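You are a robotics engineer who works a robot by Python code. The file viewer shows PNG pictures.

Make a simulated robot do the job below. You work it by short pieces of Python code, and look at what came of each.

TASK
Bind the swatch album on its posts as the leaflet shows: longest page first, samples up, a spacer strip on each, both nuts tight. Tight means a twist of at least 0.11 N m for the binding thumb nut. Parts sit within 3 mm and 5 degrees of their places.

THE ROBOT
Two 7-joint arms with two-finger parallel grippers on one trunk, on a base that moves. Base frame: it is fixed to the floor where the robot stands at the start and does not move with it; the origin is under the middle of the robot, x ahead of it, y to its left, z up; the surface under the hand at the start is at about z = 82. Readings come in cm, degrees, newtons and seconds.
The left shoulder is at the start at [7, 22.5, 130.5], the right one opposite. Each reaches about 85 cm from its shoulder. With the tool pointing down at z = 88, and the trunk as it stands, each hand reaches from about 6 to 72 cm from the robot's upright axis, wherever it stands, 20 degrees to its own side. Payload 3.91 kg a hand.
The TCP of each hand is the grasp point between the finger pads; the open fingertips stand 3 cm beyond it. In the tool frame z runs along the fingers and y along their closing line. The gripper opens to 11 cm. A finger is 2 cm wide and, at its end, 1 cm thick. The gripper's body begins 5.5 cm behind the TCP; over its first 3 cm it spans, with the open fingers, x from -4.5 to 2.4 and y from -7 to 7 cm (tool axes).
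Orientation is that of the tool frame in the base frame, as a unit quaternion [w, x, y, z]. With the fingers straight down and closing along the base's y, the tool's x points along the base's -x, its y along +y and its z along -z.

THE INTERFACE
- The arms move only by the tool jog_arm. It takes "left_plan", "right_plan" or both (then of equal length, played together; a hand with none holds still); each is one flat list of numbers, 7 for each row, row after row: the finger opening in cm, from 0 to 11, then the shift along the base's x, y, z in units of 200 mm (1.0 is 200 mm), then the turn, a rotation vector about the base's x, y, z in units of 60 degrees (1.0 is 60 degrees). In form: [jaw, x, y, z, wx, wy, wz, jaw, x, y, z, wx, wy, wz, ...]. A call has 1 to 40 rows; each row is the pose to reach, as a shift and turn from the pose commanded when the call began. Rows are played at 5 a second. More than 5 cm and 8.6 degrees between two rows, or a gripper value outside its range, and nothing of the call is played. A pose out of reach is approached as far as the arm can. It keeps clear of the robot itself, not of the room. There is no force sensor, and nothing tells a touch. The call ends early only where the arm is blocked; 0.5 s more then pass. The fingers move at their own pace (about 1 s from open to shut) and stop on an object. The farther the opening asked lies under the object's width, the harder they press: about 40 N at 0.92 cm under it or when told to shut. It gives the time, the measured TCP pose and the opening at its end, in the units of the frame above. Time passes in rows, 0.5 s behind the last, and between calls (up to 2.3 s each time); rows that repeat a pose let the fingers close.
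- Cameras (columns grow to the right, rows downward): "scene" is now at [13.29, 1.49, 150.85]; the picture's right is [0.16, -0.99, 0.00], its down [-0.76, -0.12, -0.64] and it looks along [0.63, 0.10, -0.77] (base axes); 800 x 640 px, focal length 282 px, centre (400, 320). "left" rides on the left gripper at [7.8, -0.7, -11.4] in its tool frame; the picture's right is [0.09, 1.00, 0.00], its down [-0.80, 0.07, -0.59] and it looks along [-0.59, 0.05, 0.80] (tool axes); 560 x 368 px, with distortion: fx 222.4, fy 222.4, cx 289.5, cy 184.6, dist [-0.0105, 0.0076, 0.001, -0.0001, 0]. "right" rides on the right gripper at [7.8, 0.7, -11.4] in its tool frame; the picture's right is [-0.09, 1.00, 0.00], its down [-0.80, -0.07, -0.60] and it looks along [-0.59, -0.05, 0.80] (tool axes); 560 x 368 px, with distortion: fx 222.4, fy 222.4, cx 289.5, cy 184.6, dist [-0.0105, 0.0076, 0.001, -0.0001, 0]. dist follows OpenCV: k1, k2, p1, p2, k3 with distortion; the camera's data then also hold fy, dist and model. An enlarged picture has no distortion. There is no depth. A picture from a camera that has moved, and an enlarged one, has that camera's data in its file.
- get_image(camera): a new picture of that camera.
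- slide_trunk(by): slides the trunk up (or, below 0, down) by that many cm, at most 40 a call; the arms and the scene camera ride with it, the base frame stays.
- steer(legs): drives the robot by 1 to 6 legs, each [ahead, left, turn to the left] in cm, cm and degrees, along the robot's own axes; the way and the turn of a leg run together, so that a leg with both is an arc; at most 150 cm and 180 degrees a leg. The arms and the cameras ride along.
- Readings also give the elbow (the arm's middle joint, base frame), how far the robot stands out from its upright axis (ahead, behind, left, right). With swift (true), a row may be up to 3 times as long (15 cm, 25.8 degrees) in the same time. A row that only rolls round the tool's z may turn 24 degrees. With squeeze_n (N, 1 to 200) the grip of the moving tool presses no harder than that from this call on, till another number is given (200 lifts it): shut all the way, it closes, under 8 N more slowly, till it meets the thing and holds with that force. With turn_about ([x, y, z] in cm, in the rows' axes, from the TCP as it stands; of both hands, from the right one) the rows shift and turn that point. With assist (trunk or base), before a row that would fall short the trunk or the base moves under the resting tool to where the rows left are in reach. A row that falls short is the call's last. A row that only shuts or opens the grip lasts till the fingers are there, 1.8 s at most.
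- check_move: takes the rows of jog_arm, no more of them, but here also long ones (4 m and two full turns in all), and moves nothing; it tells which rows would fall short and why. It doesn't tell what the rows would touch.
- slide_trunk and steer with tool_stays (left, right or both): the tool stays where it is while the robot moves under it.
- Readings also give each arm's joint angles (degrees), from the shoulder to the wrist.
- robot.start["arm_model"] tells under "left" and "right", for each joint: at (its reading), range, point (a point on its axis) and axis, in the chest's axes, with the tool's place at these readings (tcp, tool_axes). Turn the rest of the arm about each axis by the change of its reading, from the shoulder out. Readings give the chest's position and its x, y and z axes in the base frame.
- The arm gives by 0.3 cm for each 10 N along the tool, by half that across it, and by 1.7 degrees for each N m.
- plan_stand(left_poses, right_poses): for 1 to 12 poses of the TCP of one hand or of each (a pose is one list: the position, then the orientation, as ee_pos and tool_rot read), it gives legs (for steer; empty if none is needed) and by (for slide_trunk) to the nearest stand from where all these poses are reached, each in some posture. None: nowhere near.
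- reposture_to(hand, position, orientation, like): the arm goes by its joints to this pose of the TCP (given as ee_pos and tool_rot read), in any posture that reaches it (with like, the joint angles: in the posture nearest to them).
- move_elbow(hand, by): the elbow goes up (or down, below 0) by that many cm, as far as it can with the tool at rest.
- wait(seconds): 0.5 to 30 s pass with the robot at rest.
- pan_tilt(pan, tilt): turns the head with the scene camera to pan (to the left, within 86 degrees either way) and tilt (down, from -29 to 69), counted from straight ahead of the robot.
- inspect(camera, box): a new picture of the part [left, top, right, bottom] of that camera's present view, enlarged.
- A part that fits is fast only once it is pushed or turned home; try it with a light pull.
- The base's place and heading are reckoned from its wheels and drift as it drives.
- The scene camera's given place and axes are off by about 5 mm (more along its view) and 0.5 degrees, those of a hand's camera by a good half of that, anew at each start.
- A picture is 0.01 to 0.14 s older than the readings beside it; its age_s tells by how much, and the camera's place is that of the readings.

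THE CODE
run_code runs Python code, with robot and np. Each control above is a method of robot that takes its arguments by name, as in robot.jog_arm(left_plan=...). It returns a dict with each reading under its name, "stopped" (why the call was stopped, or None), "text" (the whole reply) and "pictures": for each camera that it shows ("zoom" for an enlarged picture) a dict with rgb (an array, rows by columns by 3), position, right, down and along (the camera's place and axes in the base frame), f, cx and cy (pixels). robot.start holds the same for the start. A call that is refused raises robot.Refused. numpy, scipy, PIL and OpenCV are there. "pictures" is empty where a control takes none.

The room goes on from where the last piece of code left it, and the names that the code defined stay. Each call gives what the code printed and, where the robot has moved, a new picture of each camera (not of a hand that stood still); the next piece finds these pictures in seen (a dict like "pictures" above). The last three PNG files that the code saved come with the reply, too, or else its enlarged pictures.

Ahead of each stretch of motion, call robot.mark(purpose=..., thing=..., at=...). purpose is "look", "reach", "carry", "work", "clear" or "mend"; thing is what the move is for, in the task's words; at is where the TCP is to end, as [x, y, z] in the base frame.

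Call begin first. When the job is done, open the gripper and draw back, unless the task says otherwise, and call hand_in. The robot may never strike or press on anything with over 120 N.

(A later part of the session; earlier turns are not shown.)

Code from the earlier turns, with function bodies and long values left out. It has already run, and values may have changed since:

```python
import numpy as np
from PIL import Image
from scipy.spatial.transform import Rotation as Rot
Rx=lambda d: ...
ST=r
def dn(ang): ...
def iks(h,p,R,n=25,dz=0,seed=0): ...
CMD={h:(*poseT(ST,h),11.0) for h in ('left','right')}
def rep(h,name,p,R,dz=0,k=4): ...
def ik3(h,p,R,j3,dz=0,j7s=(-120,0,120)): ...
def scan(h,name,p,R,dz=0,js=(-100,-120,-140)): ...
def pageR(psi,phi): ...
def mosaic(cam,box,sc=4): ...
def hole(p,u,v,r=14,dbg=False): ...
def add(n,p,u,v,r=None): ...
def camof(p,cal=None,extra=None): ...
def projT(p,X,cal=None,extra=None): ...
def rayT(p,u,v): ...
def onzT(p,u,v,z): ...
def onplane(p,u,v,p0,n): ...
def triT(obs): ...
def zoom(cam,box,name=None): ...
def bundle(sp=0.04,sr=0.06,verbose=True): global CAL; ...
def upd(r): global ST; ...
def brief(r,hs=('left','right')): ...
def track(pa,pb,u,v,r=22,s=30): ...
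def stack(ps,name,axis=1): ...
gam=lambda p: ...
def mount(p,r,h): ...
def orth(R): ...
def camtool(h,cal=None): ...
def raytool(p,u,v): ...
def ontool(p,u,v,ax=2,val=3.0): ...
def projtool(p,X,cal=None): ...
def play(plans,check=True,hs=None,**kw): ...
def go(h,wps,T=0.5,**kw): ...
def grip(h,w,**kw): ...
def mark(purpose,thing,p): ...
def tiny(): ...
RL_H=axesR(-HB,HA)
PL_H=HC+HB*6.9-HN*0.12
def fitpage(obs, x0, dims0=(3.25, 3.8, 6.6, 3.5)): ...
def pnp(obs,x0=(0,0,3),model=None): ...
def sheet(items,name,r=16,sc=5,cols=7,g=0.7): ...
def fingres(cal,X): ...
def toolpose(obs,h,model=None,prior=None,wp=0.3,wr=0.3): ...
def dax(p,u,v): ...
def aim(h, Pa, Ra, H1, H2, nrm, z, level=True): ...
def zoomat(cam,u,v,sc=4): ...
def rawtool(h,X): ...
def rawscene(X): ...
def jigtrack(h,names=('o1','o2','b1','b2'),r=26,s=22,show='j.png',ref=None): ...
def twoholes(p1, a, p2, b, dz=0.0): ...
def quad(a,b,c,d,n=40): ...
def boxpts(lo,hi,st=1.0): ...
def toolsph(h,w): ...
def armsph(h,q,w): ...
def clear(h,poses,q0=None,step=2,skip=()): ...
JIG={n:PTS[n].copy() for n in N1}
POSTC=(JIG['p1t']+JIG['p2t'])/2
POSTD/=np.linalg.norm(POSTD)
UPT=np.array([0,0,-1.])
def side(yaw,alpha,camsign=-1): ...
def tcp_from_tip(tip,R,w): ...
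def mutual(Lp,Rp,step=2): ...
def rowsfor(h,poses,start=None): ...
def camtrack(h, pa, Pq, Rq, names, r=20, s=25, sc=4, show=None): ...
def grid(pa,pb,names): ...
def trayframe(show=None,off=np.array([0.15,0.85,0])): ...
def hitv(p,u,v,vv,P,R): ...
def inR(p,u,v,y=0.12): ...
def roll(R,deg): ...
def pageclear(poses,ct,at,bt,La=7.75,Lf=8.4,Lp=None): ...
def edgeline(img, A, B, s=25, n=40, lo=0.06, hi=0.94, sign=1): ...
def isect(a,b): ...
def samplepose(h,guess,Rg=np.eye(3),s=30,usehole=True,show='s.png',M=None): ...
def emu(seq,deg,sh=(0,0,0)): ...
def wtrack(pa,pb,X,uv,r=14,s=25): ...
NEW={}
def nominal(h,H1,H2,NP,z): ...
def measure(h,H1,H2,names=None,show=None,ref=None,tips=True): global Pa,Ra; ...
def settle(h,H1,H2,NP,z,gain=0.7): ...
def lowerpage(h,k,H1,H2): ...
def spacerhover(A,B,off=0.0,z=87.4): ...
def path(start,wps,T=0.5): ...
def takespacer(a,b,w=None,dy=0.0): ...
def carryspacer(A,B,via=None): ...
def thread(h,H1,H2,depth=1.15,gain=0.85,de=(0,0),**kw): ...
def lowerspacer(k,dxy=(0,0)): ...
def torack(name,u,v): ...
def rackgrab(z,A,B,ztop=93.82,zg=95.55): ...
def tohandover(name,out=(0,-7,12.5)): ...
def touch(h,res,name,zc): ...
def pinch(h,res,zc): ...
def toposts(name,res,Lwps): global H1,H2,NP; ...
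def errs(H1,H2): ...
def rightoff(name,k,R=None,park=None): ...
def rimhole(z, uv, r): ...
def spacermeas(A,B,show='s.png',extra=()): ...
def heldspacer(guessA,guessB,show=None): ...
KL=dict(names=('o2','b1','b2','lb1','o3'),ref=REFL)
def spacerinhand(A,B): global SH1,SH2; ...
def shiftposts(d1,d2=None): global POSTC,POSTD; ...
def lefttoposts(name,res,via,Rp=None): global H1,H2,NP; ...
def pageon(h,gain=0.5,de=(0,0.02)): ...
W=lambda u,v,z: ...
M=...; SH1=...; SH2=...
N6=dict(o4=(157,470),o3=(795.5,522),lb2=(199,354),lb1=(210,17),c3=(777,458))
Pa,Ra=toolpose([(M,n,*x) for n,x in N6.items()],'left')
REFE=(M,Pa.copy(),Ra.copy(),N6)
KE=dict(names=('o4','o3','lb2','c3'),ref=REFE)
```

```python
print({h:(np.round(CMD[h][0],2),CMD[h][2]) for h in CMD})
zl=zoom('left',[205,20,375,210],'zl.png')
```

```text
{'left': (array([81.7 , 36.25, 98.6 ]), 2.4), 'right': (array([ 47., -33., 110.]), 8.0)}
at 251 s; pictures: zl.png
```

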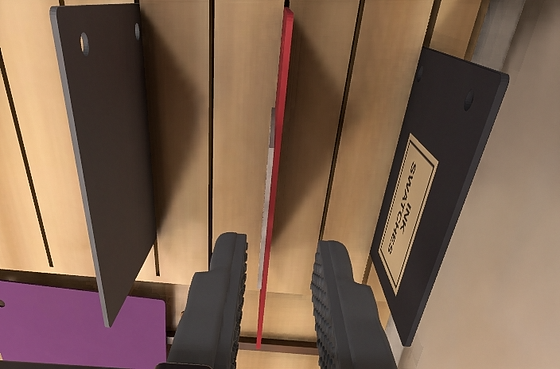

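```python
mark('reach','red page',CMD['left'][0]-[0,0,3.05])
rackgrab(zl,(290,11),(258,349))
brief(ST) if 'brief' in globals() else None
z=zoom('left',[205,20,375,210],'zl2.png')
```

```text
edge [ 7.54 -0.39  4.91] [-6.05 -0.54  4.91] -0.4748355819839325 0.6430220213323569
t 252.9 stopped None
left T [81.4  36.13 95.6 ] err [ 0.11 -0.12  0.05] rot err [-0.24  0.1   0.23] w 2.45 q [ 101.   70. -123.   81.  -68.    7.   36.] elb [ 57.  49. 133.]
chest [ 18.89  12.17 131.36]
t 253.6 stopped None
left T [81.44 36.14 95.61] err [ 0.15 -0.12  0.06] rot err [-0.24  0.1   0.23] w 0.08 q [ 101.   70. -123.   81.  -68.    7.   36.] elb [ 57.  49. 133.]
chest [ 18.9   12.18 131.36]
t 253.6 stopped None
left T [81.44 36.14 95.61] err [ 0.15 -0.12  0.06] rot err [-0.24  0.1   0.23] w 0.08 q [ 101.   70. -123.   81.  -68.    7.   36.] elb [ 57.  49. 133.]
right T [ 46.86 -32.95 110.12] err [-0.14  0.05  0.12] rot err [-0.49  0.21  0.11] w 7.99 q [ 111.   92. -115.  118.  -49.   22. -119.] elb [  2. -38. 131.]
chest [ 18.9   12.18 131.36]
at 254 s; pictures: scene, left, zl2.png
```

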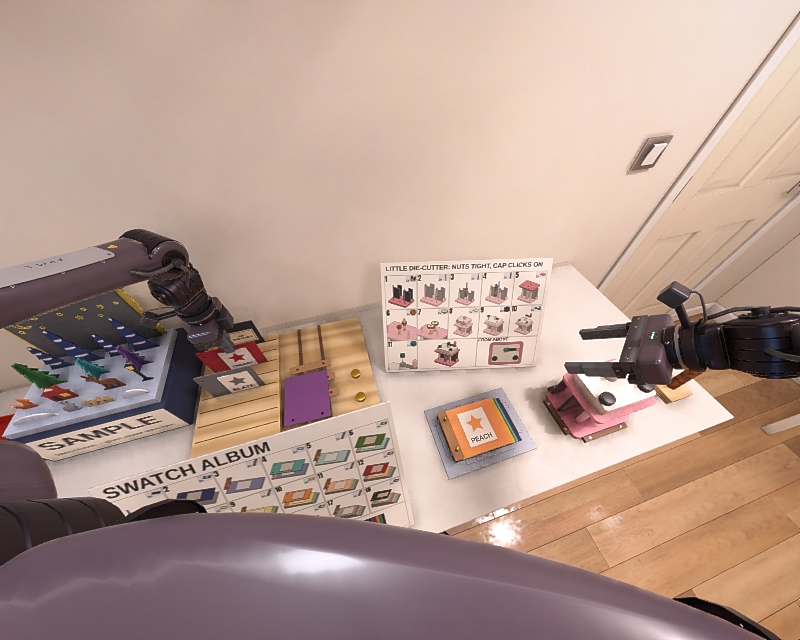

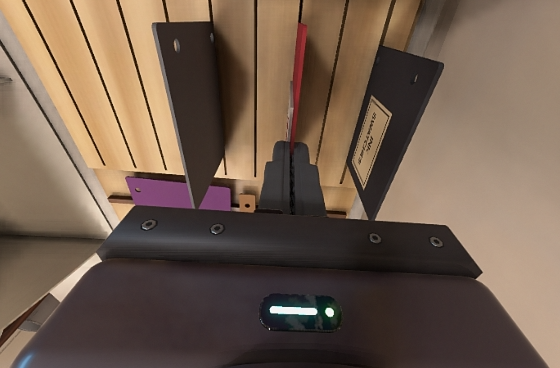

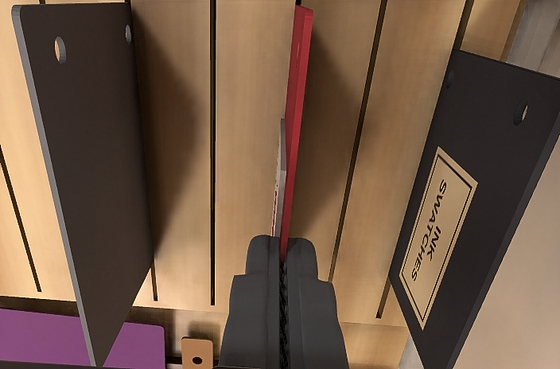

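```python
def lpath(out):
    p0=CMD['left'][0]
    return path(CMD['left'],[(p0+[0,0,3.5],None,0,6),(p0+np.array(out),Rx(-12)@CMD['left'][1],0,16),(PL_H,RL_H,0,18)])
G=np.array([[x,0,z] for x in np.linspace(-6.2,7.7,15) for z in np.linspace(1.7,12.8,12)])
def boxd(X,lo,hi): return np.linalg.norm(np.maximum(0,np.maximum(np.array(lo)-X,X-np.array(hi))),axis=1).min()
for out in [(0,-7,12.5),(0,-12,11),(0,-10,12.5)]:
    L=lpath(out);d=[]
    for p,R,w in L:
        X=p+G@R.T;d.append((boxd(X,[73.6,30.5,82],[74.3,43.7,93.9]),boxd(X,[88.3,30.5,82],[89,43,93.9]),X[:,2].min()))
    d=np.array(d);print(out,len(L),d.min(0).round(1),d[:8,2].round(1))
```

```text
(0, -7, 12.5) 19 [ 3.5  6.8 83. ] [83.  83.7 84.7 86.  87.6 89.6 91.7 93.3]
(0, -12, 11) 19 [ 5.8  6.8 83. ] [83.  83.7 84.7 85.8 87.  88.3 89.6 90.9]
(0, -10, 12.5) 19 [ 4.8  6.8 83. ] [83.  83.7 84.7 86.  87.4 89.1 90.8 92.5]
at 254 s; pictures: none, as the robot has not moved
```

```python
res=tohandover('red page',out=(0,-10,12.5))
```

```text
left 19 rows; ikerr 0.0 joint margin (0, 5) {'diorama': (4.3, 'camera', 2)} q end [ 95.  37. -93.  76. -80.  48. 106.]
right 18 rows; ikerr 0.0 joint margin (16, 4) {} q end [ 108.   46. -106.  124.  -38.   -5.  -72.]
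arm to arm (9.0, 'finger', 'finger', 18)
t 258.5 stopped None
left T [ 68.2   -1.32 113.9 ] err [ 0.14 -0.17  0.11] rot err [-0.08 -0.21  0.  ] w 0.09 q [ 102.   38. -103.   81.  -70.   53.  113.] elb [ 64.  34. 136.]
right T [ 59.2   -7.11 114.87] err [-0.28  0.05  0.07] rot err [-0.49  0.21  0.11] w 7.99 q [ 113.   46. -110.  126.  -36.   -5.  -70.] elb [ 25. -38. 139.]
chest [ 18.98  12.17 131.28]
pose in tool [-0.27  0.42  8.08] deg [0.13 0.25 0.27] res 0.1
inliers [np.float64(1.0), np.float64(1.0), np.float64(1.0), np.float64(1.0)]
pose in tool [-0.28  0.43  8.12] deg [0.02 0.02 0.25] res 0.8
at 259 s; pictures: scene, right, left, s.png
```

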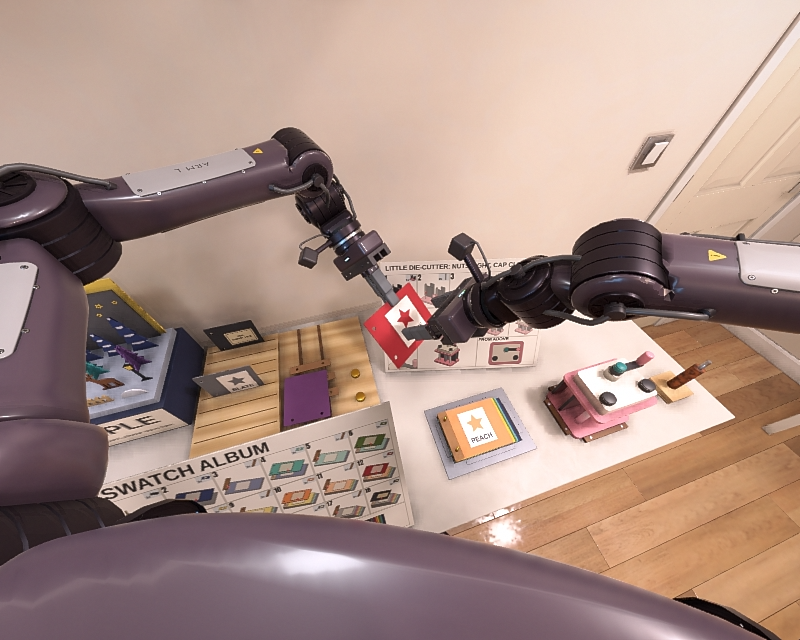

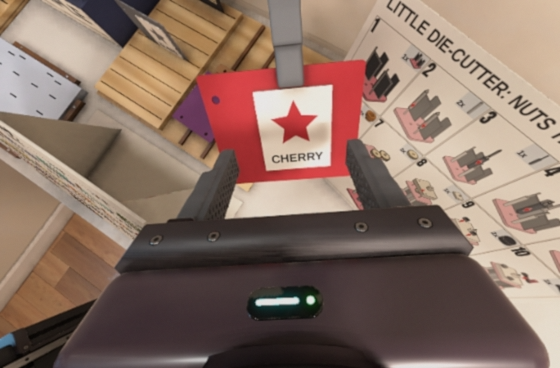

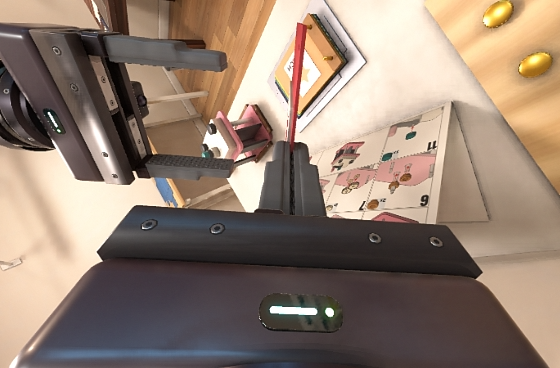

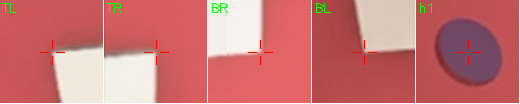

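```python
res=touch('right',res,'red page',2.96)
print(res[0],np.degrees(Rot.from_matrix(res[1]).as_rotvec()))
```

```text
t 260.4 stopped None
right T [ 62.11  -5.56 111.02] err [-0.39 -0.1   0.07] rot err [-0.61  0.26  0.22] w 7.58 q [ 106.   38. -111.  120.  -32.   -8.  -73.] elb [ 29. -37. 138.]
chest [ 19.01  12.18 131.28]
pose in tool [0.09 0.07 3.11] deg [0.06 0.44 0.3 ] res 0.1
inliers [np.float64(1.0), np.float64(1.0), np.float64(1.0), np.float64(1.0)]
pose in tool [0.07 0.07 3.14] deg [-0.17  0.26  0.23] res 0.9
[0.07 0.07 3.14] [-0.17  0.26  0.23]
at 260 s; pictures: scene, right, 819_zoom.png, 820_zoom.png, 821_zoom.png
```

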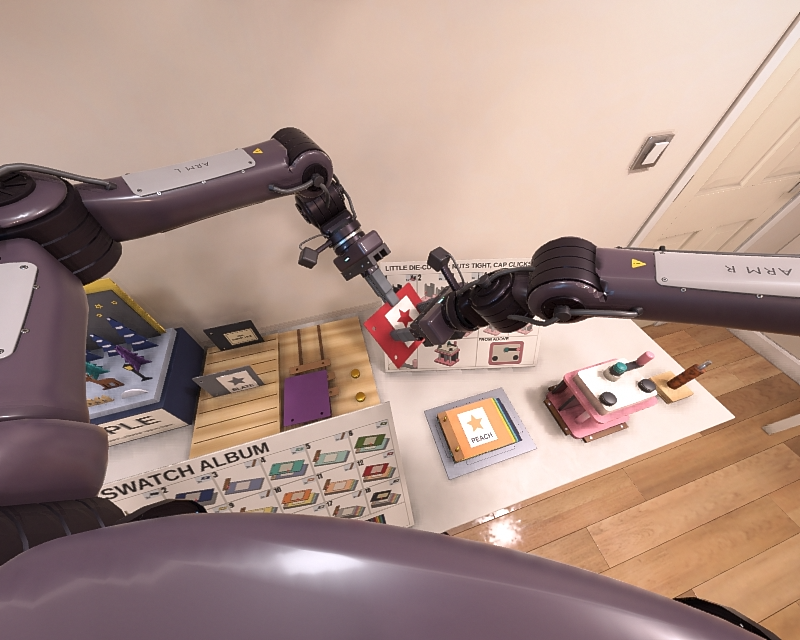

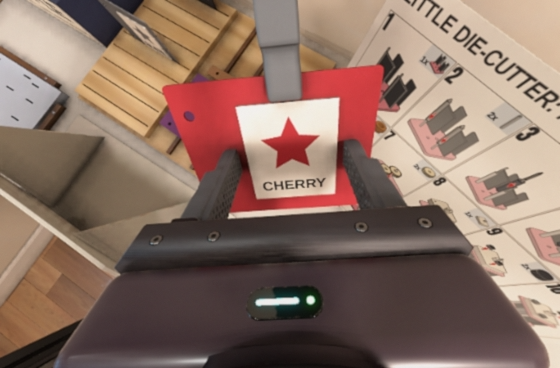

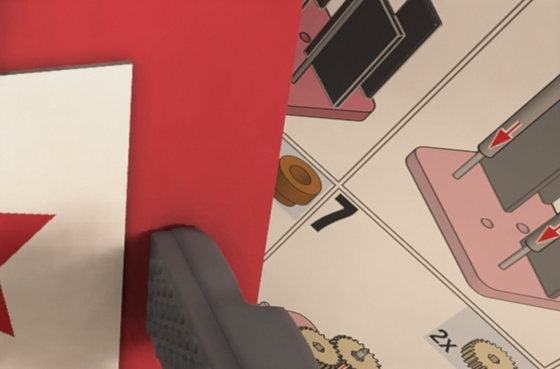

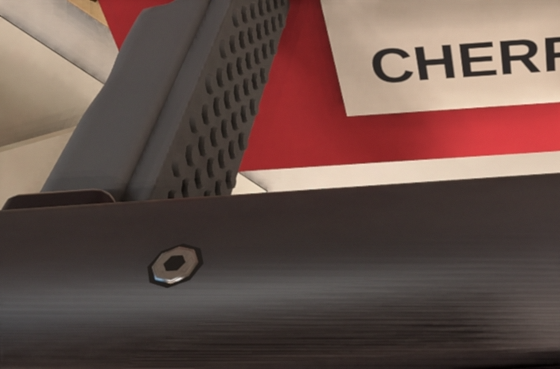

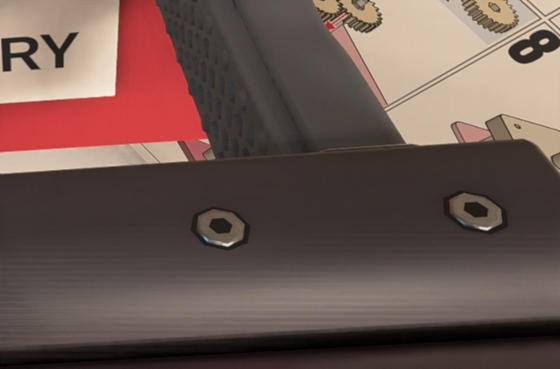

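```python
res=pinch('right',res,3.06);tiny()
```

```text
t 260.9 stopped None
right T [ 62.25  -5.42 110.98] err [-0.3   0.01  0.09] rot err [-0.57  0.27  0.12] w 7.58 q [ 106.   38. -111.  119.  -32.   -8.  -73.] elb [ 29. -37. 137.]
chest [ 19.01  12.18 131.28]
t 262.4 stopped None
right T [ 62.2   -5.42 110.99] err [-0.35  0.01  0.1 ] rot err [-0.27  0.02 -0.18] w 6.54 q [ 106.   39. -111.  120.  -32.   -9.  -73.] elb [ 29. -37. 138.]
chest [ 19.    12.18 131.28]
pose in tool [0.04 0.01 3.04] deg [ 0.19  0.36 -0.07] res 0.2
inliers [np.float64(1.0), np.float64(1.0), np.float64(1.0), np.float64(0.85)]
pose in tool [0.02 0.01 3.07] deg [-0.07  0.18 -0.13] res 0.9
at 262 s; pictures: scene, right, t.png
```

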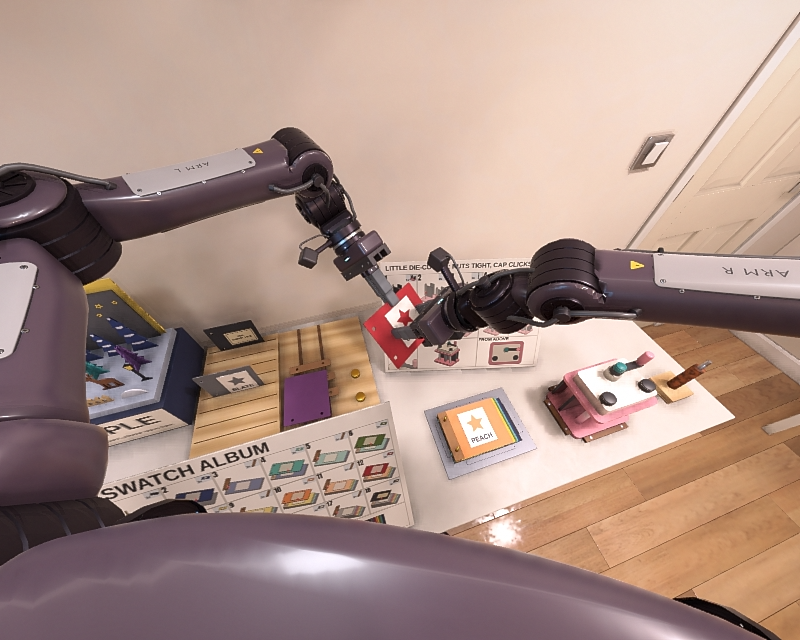

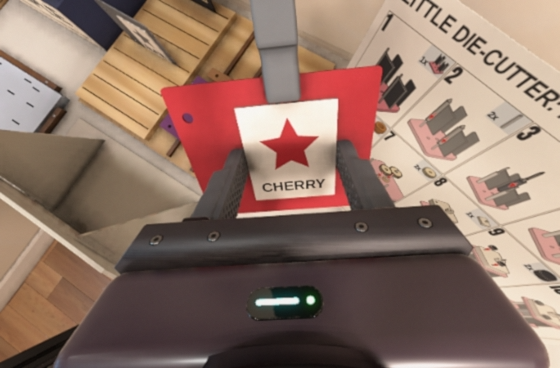

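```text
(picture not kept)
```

```python
zs=zoom('scene',[270,320,390,440],'zs.png')
```

```text
at 262 s; pictures: zs.png
```

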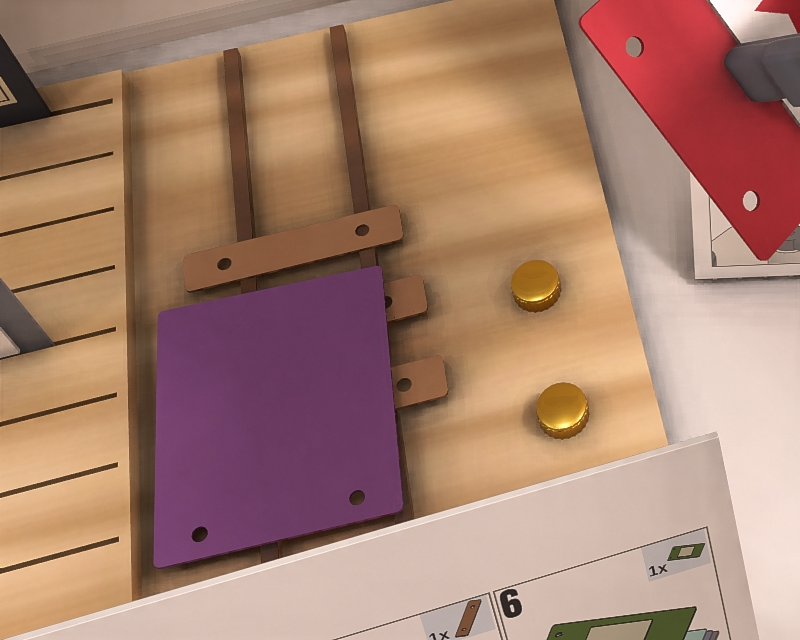

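```python
hL=hole(zs,224,264,9);hR=hole(zs,362,230,9)
A=onzT(zs,*hL,83.74);B=onzT(zs,*hR,83.74);print(A,B,np.linalg.norm(A-B))
for n,uv,z_ in [('FL',(159,312),84.14),('FR',(381,265),84.14),('NR',(403,513),84.14),('NL',(153,568),84.14)]: print(n,onzT(zs,*uv,z_))
print(NEW['s4L'],NEW['s4R'])
print(onzT(zs,*hole(zs,404,384,9),83.74),onzT(zs,387,302,83.74))
tiny()
```

```text
[76.32 22.77 83.74] [76.16 15.79 83.74] 6.989747546660733
FL [74.25 25.97 84.14]
FR [73.53 15.09 84.14]
NR [60.47 15.98 84.14]
NL [61.38 26.91 84.14]
[76.37 22.86 83.74] [76.2  15.89 83.74]
[66.95 15.22 83.74] [71.58 15.15 83.74]
at 262 s; pictures: t.png
```

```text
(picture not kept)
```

```python
A=(A+NEW['s4L'])/2;B=(B+NEW['s4R'])/2;NEW['s4L'],NEW['s4R']=A,B
sh,sR=spacerhover(A,B,0.15,z=87.5);sh=sh-sR[:,0]*0.5-[0.1,0,0];print(sh)
w=2.7
toposts('red page',res,[([77,14,106],dn(100),w,16),(sh+[0,0,2.5],sR,w,16),(sh,sR,w,4)])
```

```text
[76.3  18.82 87.5 ]
t 263.2 stopped None
left T [ 68.15  -1.37 113.89] err [ 0.08 -0.21  0.1 ] rot err [ 0.05 -0.21 -0.15] w 1.57 q [ 102.   38. -103.   81.  -70.   53.  113.] elb [ 64.  34. 136.]
chest [ 19.01  12.18 131.28]
left 20 rows; ikerr 0.0 joint margin (8, 5) {'rack': (4.0, 'camera', 19)} q end [  96.   44. -136.   86.  -49.    7.   68.]
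right 22 rows; ikerr 0.0 joint margin (19, 5) {} q end [  96.   30. -126.  111.  -57.   -6.  -38.]
arm to arm (5.5, 'finger', 'finger', 0)
t 267.9 stopped None
left T [76.47 18.78 87.47] err [ 0.17 -0.04 -0.03] rot err [-0.14  0.34  0.22] w 2.68 q [  90.   48. -124.   86.  -56.    2.   63.] elb [ 63.  39. 130.]
right T [ 47.32 -16.42  91.02] err [-0.2  -0.13  0.11] rot err [-0.41  0.61  0.36] w 6.54 q [  96.   31. -126.  112.  -58.   -6.  -38.] elb [ 32. -35. 133.]
chest [ 19.12  12.19 131.39]
pose in tool [0.04 0.   3.04] deg [ 0.19  0.41 -0.08] res 0.2
inliers [np.float64(1.0), np.float64(0.88), np.float64(1.0), np.float64(1.0)]
pose in tool [0.03 0.   3.06] deg [-0.02  0.24 -0.12] res 0.8
tool by jig [ 47.45 -16.28  91.03] minus cmd [-0.08  0.02  0.12] [-0.37  0.68  0.34] res 1.2
['o1', 'o2', 'b1', 'b2'] holes minus posts [-0.03  0.05  0.81] [-0.04  0.01  0.87]
at 268 s; pictures: scene, right, left, j.png, tips.png
```

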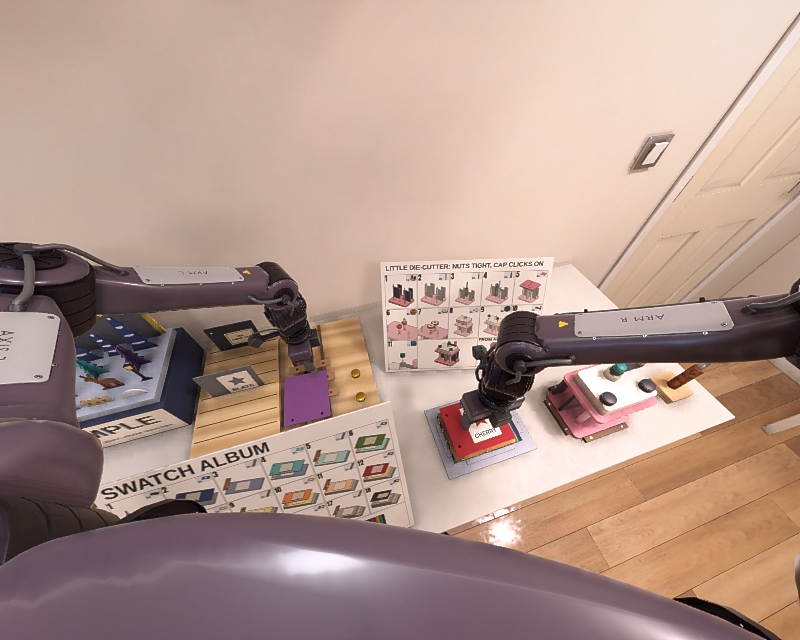

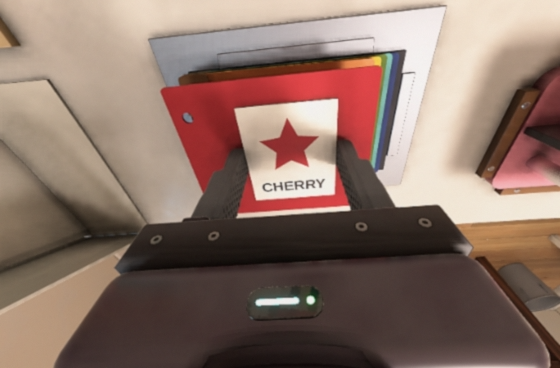

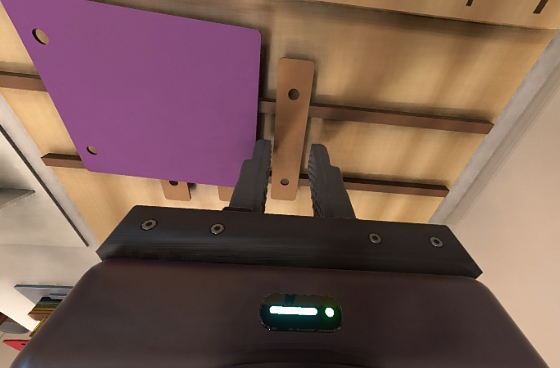

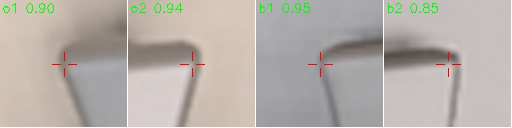

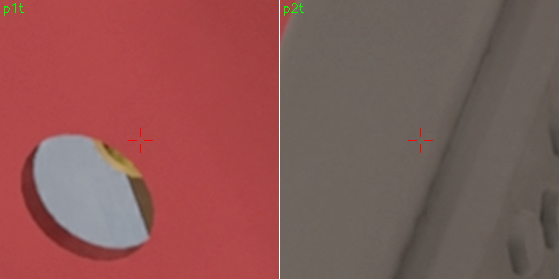

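```python
mark('carry','red page',CMD['right'][0]-[0,0,2.6])
ok=pageon('right');print(ok)
```

```text
step [-0.02 -0.02 -0.5 ]
t 268.6 stopped None
right T [ 47.27 -16.37  90.65] err [-0.24 -0.05  0.25] rot err [-0.3   0.35 -0.05] w 6.54 q [  96.   31. -126.  112.  -57.   -8.  -38.] elb [ 33. -35. 133.]
chest [ 19.12  12.19 131.39]
tool by jig [ 47.36 -16.25  90.65] minus cmd [-0.15  0.07  0.25] [-0.31  0.43  0.02] res 1.3
['o1', 'o2', 'b1', 'b2'] holes minus posts [-0.04  0.06  0.5 ] [-0.05  0.08  0.48]
t 270.5 stopped None
right T [ 47.42 -16.39  88.8 ] err [-0.12  0.    0.04] rot err [-0.19  0.34 -0.05] w 6.54 q [  93.   30. -127.  110.  -56.   -9.  -39.] elb [ 33. -35. 131.]
chest [ 19.12  12.19 131.39]
tool by jig [ 47.41 -16.27  88.88] minus cmd [-0.13  0.11  0.11] [-0.21  0.44  0.03] res 1.3
['o1', 'o2', 'b1', 'b2'] holes minus posts [ 0.01  0.04 -1.27] [-0.    0.06 -1.28]
True
at 270 s; pictures: scene, right, tips0.png, tips.png, c.png
```

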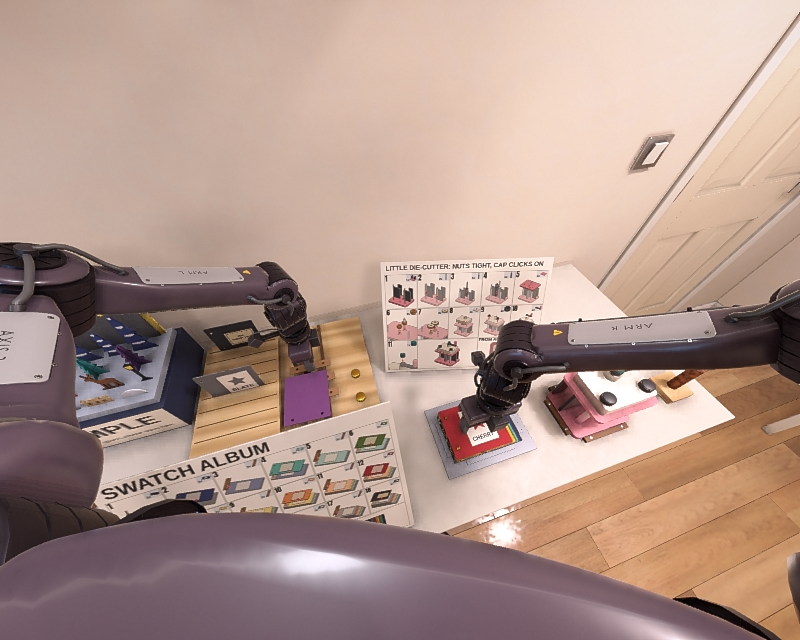

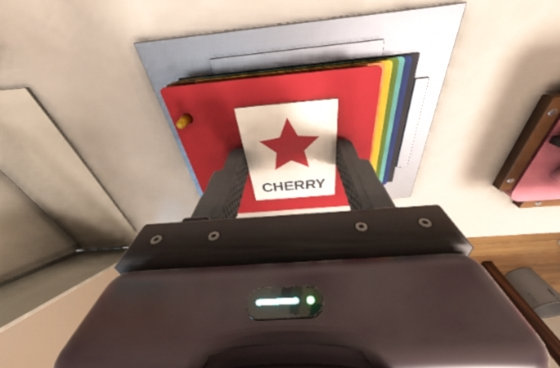

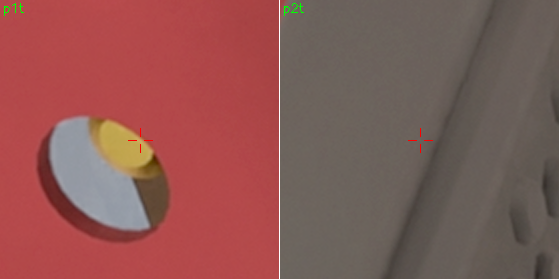

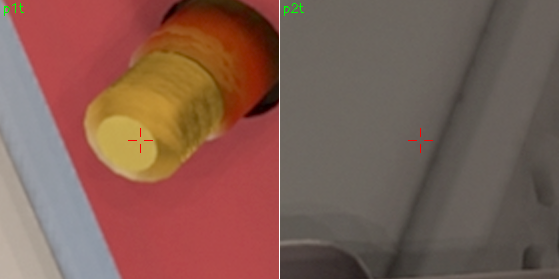

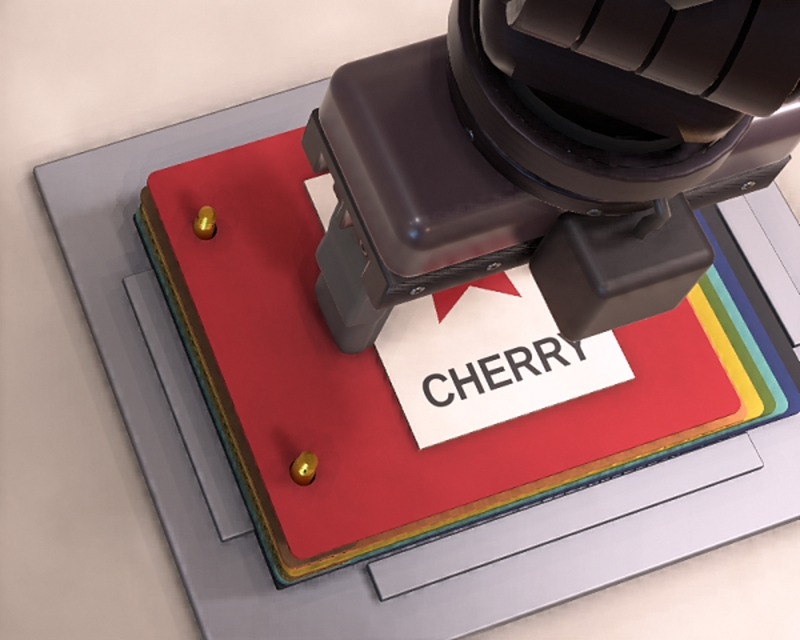

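```python
pc=CMD['right'][0]
Rp=path(CMD['right'],[(pc+[0,0,5.5],None,7.6,10),([50,-27,108],dn(-85),8,18,35)]);q=clear('right',Rp,skip=('posts',))
pg,Rg=nominal('left',np.array([4,0,2.5]),np.array([-3,0,2.5]),UPT,POSTC[2]+0.8)
mutual([(pg,Rg,2.2)],[Rp[-1]])
```

```text
right 18 rows; ikerr 0.0 joint margin (4, 5) {} q end [ 112.   47. -112.  109.  -80.   12.   29.]
arm to arm (6.1, 'forearm', 'box', 0)
at 270 s; pictures: none, as the robot has not moved
```

```python
rightoff('red page',5,R=dn(-85),park=np.array([50,-28,108.]))
zoom('scene',[420,390,520,470],'c.png')
A,B=NEW['s4L'],NEW['s4R']
a,b,ex=spacermeas(A,B)
zp=zoom('left',[215,15,365,205],'zp.png')
```

```text
down 0.5469709002511678
t 271.5 stopped None
right T [ 47.35 -16.37  88.28] err [-0.19  0.02  0.06] rot err [-0.19  0.34  0.07] w 6.54 q [  92.   30. -127.  109.  -55.   -9.  -40.] elb [ 33. -35. 131.]
chest [ 19.09  12.18 131.39]
t 272.4 stopped None
right T [ 47.37 -16.42  88.32] err [-0.17 -0.03  0.1 ] rot err [-0.18  0.46  0.07] w 7.62 q [  92.   30. -127.  109.  -55.   -9.  -40.] elb [ 33. -35. 131.]
chest [ 19.11  12.19 131.39]
right 18 rows; ikerr 0.0 joint margin (4, 5) {} q end [ 112.   48. -112.  108.  -80.   12.   27.]
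t 276.3 stopped None
right T [ 49.93 -28.07 108.19] err [-0.07 -0.07  0.19] rot err [0.49 0.31 0.06] w 8.04 q [ 120.   46. -123.  110.  -74.   16.   29.] elb [ 24. -38. 142.]
chest [ 19.08  12.18 131.49]
holes in tool [ 3.99 -0.12  3.73] [-3.01 -0.16  3.73] []
at 276 s; pictures: scene, right, c.png, s.png, zp.png
```

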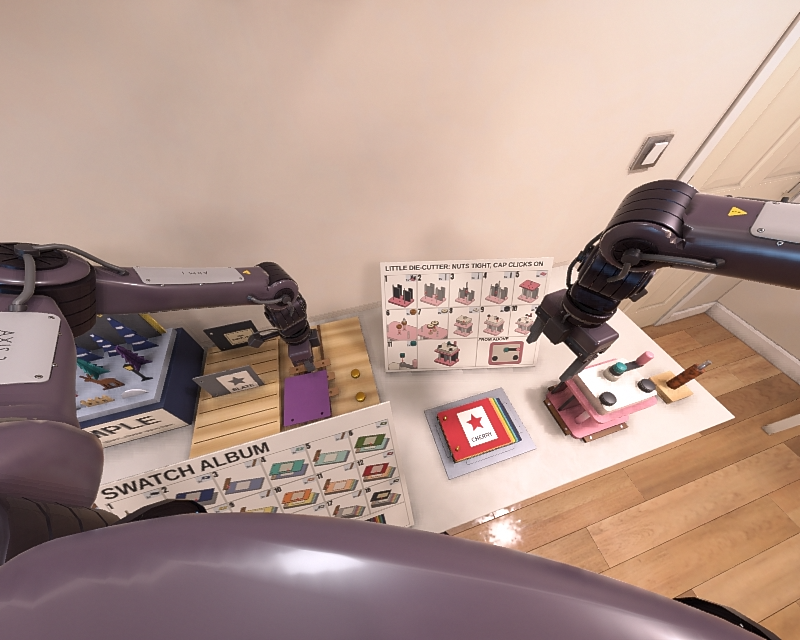

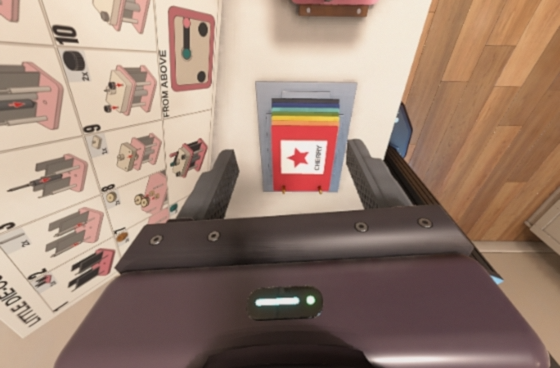

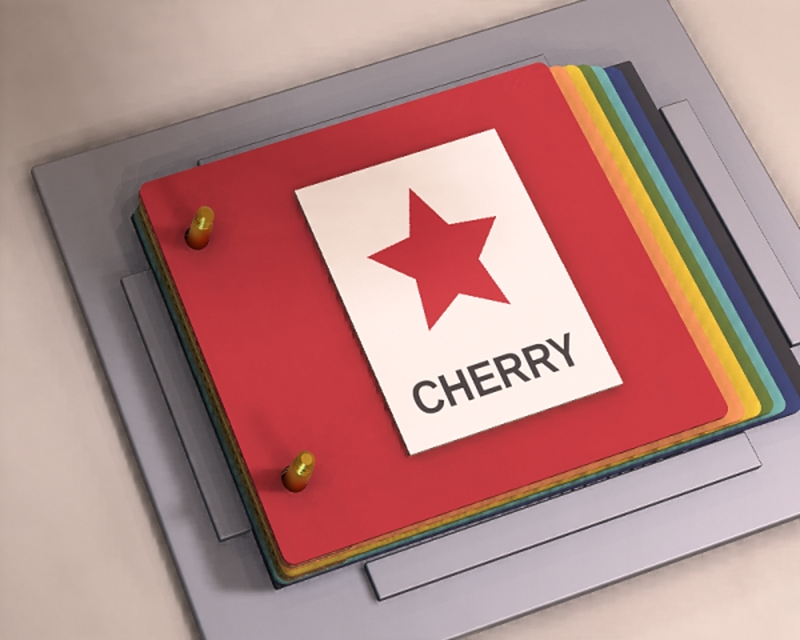

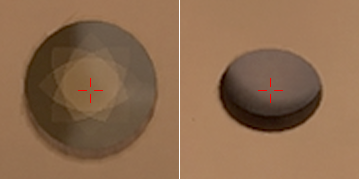

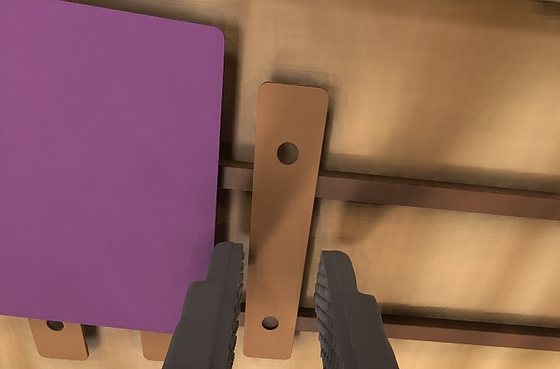

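```python
zq=zoom('left',[245,95,335,155],'zq.png')
for uv in [(224,40),(216,230)]:
    print(ontool(zp,*uv,2,3.73-0.42))
print(ontool(zp,251,230,2,3.73),ontool(zp,258,95,2,3.73))
print([projtool(zq,np.array(X))[0].round(0) for X in ([1,-1.34,3],[1,-2.44,3],[1,1.34,3],[1,2.44,3],[1,-1.24,3.73],[1,-2.55,3.31],[2.5,-2.4,3.31])])
```

```text
[ 6.96 -2.23  3.31]
[ 1.23 -2.44  3.31]
[ 1.16 -1.2   3.73] [ 5.61 -1.21  3.73]
[array([171., 274.]), array([ 74., 266.]), array([406., 293.]), array([501., 301.]), array([184., 247.]), array([ 67., 253.]), array([ 81., 125.])]
at 276 s; pictures: zq.png
```

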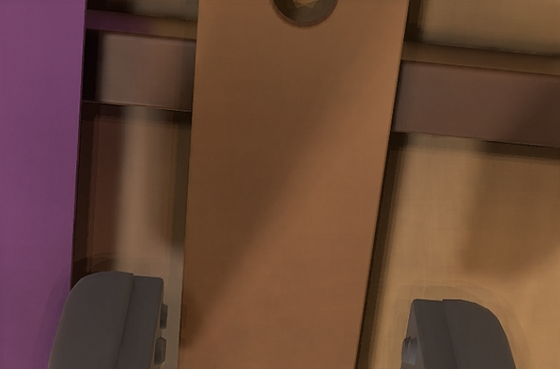

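```python
pc,Rc,w0=CMD['left'];g=pc+Rc@np.array([0,0.06,(a[2]+b[2])/2-2.52]);mark('reach','spacer strip',g)
go('left',[(pc+Rc@np.array([0,0.06,0.15]),None,None,1.0),(g,None,None,2.2)],T=0.3)
zq=zoom('left',[245,95,335,155],'zq.png');zp=zoom('left',[215,15,365,205],'zp.png')
```

```text
t 277.7 stopped None
left T [76.51 18.74 86.44] err [ 0.15 -0.09  0.15] rot err [-0.14  0.34  0.22] w 2.68 q [  88.   47. -124.   84.  -54.    2.   63.] elb [ 64.  38. 129.]
chest [ 19.1   12.17 131.49]
at 278 s; pictures: scene, left, zq.png, zp.png
```

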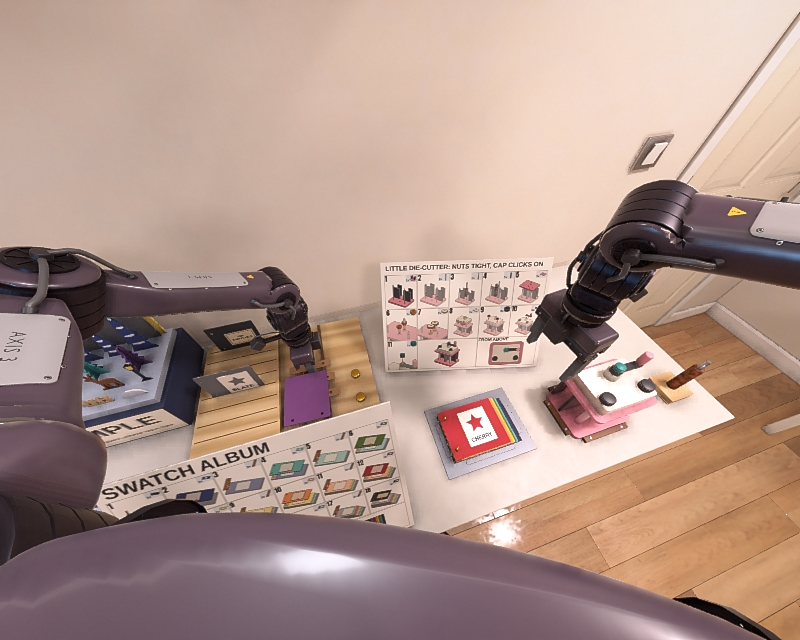

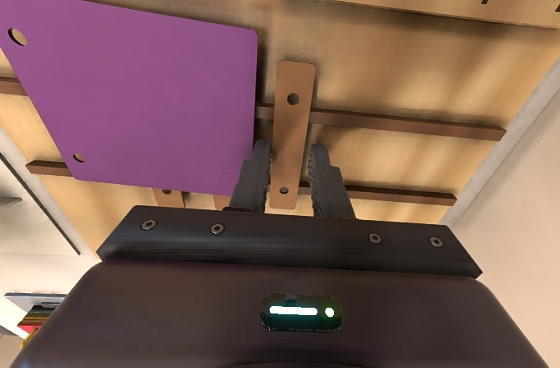

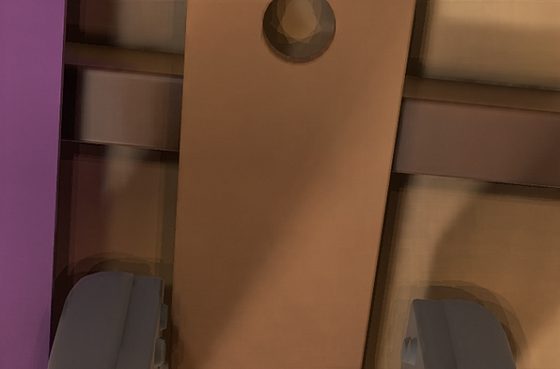

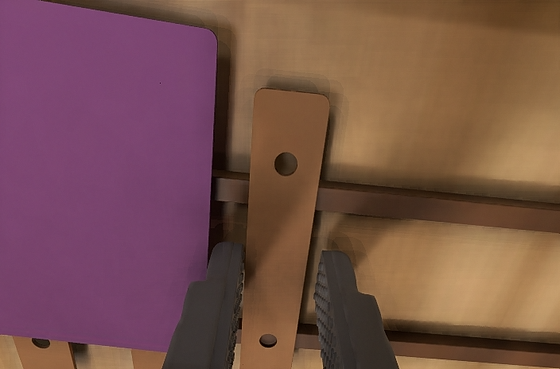

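```python
grip('left',0,squeeze_n=15)
SA,SB=heldspacer([3.99,0,2.55],[-3.01,0,2.55],show='s.png')
```

```text
t 279.2 stopped None
left T [76.51 18.68 86.48] err [ 0.15 -0.14  0.19] rot err [-0.24  0.1   0.22] w 2.15 q [  88.   47. -124.   84.  -54.    2.   63.] elb [ 64.  38. 129.]
chest [ 19.09  12.17 131.49]
held 2.15 [3.97 0.   2.56] [-3.03 -0.03  2.56]
at 279 s; pictures: scene, left, s.png
```

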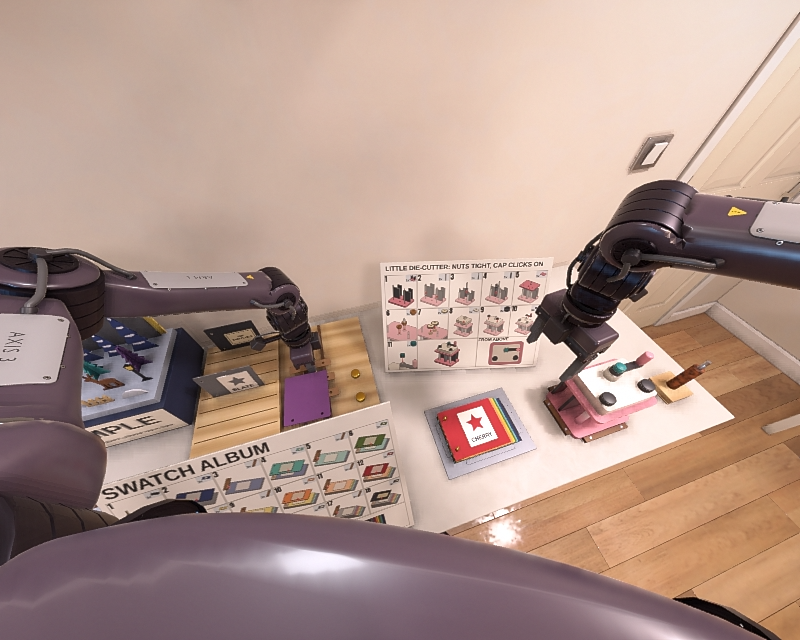

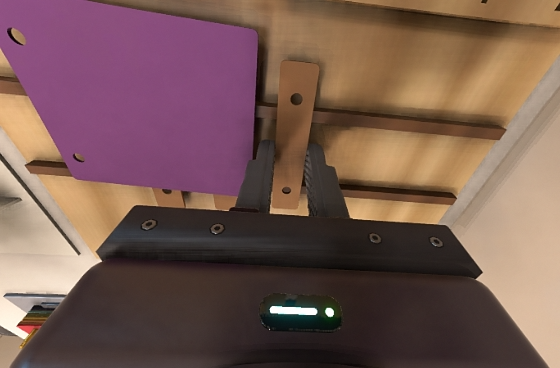

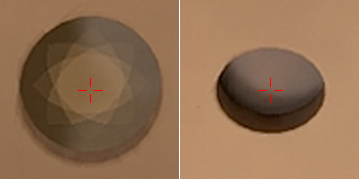

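```python
VP=mosaic('left',[0,0,330,215],3);VPpose=CMD['left']
carryspacer(SA,SB)
```

```text
left 22 rows; ikerr 0.0 joint margin (17, 2) {'rack': (3.2, 'camera', 0)} q end [  92.   -6. -120.   93.  -60.    0.   34.]
t 284.9 stopped None
left T [47.08 -9.73 90.49] err [ 0.1  -0.07  0.02] rot err [ 0.24  0.21 -0.04] w 2.15 q [  92.   -6. -120.   94.  -60.    1.   35.] elb [ 59.  12. 131.]
chest [ 18.85  11.88 131.15]
held 2.15 [3.97 0.01 2.57] [-3.03 -0.02  2.57]
tool by jig [47.09 -9.6  90.43] minus cmd [ 0.11  0.06 -0.04] [ 0.27  0.36 -0.09] res 0.9
['o2', 'b1', 'b2', 'lb1', 'o3'] holes minus posts [0.01 0.11 0.75] [-0.    0.12  0.8 ]
at 285 s; pictures: scene, left, j.png, tips.png
```

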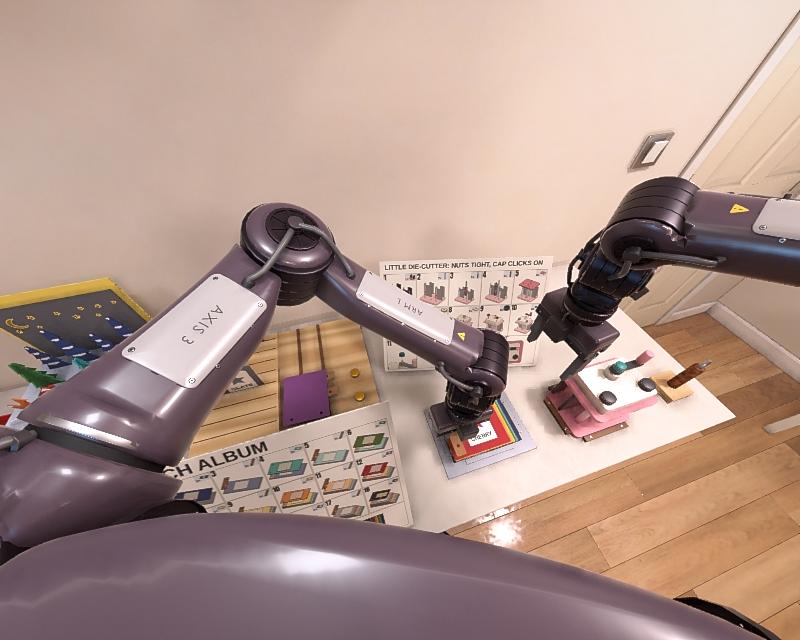

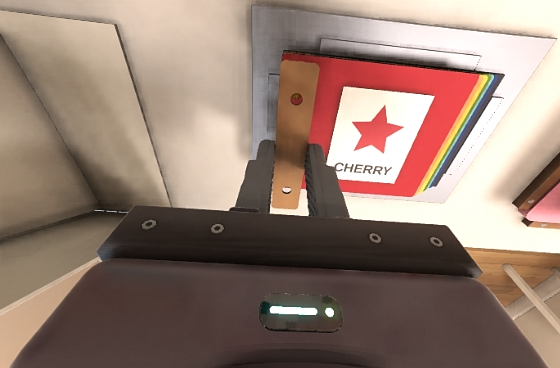

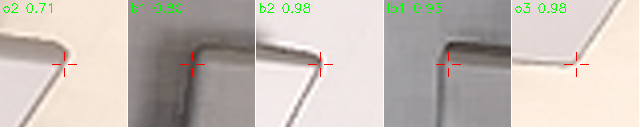

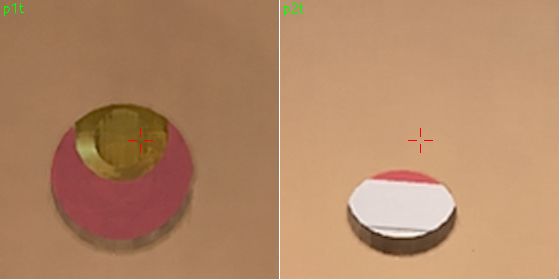

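```python
print(JIG['p1t'],JIG['p2t'],POSTC,POSTD)
X=Ra.T@(JIG['p1t']-Pa);z=zoomat('left',*rawtool('left',X),6);uv=projtool(z,X)[0]
T_=ontool(z,uv[0]+(122-140)/2,uv[1]+(138-140)/2,2,X[2]);print(Pa+Ra@T_-JIG['p1t'])
zoom('scene',[430,405,480,465],'c.png');
```

```text
[51.03 -9.75 87.08] [44.04 -9.65 87.08] [47.54 -9.7  87.08] [ 1.   -0.01  0.  ]
[0.  0.1 0. ]
at 285 s; pictures: c.png
```

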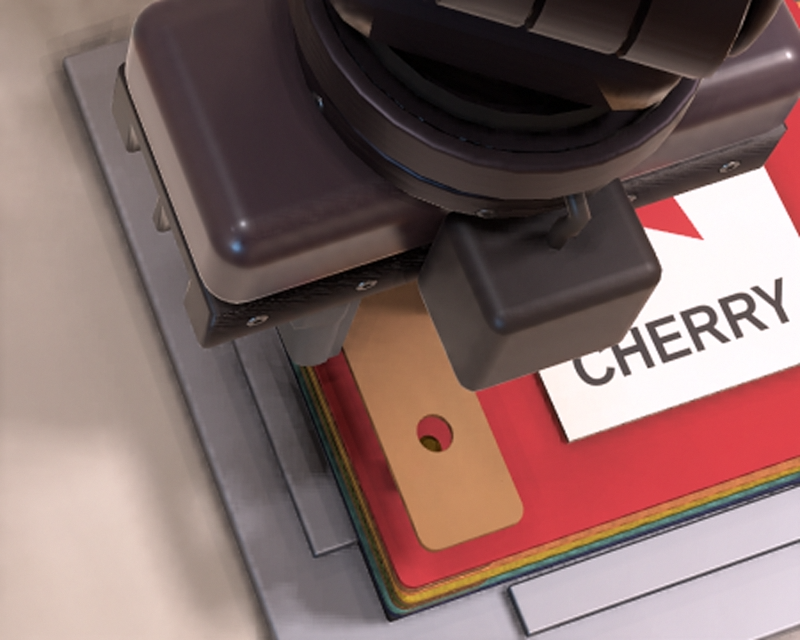

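```python
zc=zoom('scene',[430,405,480,465]);
im=Image.fromarray(np.asarray(zc['rgb'])).crop((405,405,465,465)).resize((600,600),Image.BICUBIC);im.save('c.png')
hc=hole(zc,435,434,19);print(hc)
Hh=onzT(zc,*hc,87.88);print(Hh, projT(zc,np.r_[Hh[:2],87.08]), projT(zc,np.r_[Hh[0],Hh[1]+0.1,87.08]))
```

```text
(434.5015842839037, 432.72782002534854)
[44.03 -9.58 87.88] [[428.42 444.36]] [[423.88 445.96]]
at 285 s; pictures: c.png
```

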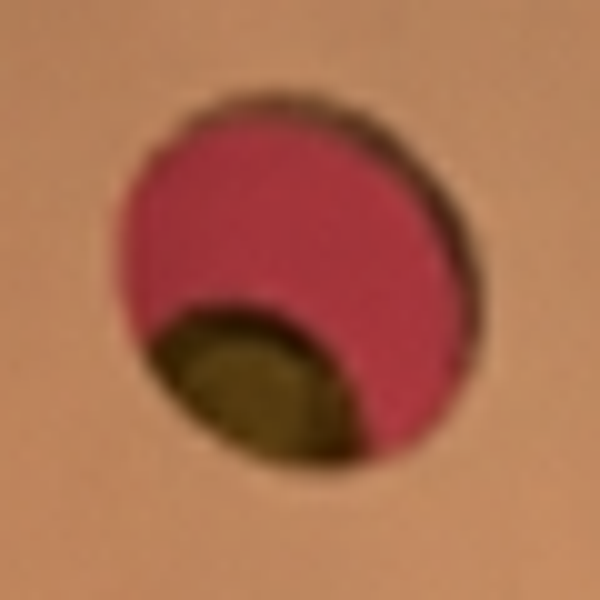

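```python
shiftposts((0,0.09))
mark('carry','spacer strip',CMD['left'][0]-[0,0,2.2])
thread('left',SH1,SH2,**KL);zoom('scene',[420,390,520,470],'c.png');
```

```text
t 286.8 stopped None
left T [47.09 -9.81 88.67] err [ 0.12 -0.14  0.13] rot err [ 0.24  0.1  -0.04] w 2.15 q [  90.   -7. -121.   91.  -59.   -0.   33.] elb [ 59.  12. 130.]
chest [ 18.8   11.9  131.15]
tool by jig [47.1  -9.68 88.4 ] minus cmd [ 0.13  0.   -0.15] [0.41 0.13 0.13] res 0.3
['b1', 'b2', 'lb1'] holes minus posts [ 0.04 -0.04 -1.26] [ 0.02 -0.05 -1.24]
at 287 s; pictures: scene, left, tips.png, c.png
```

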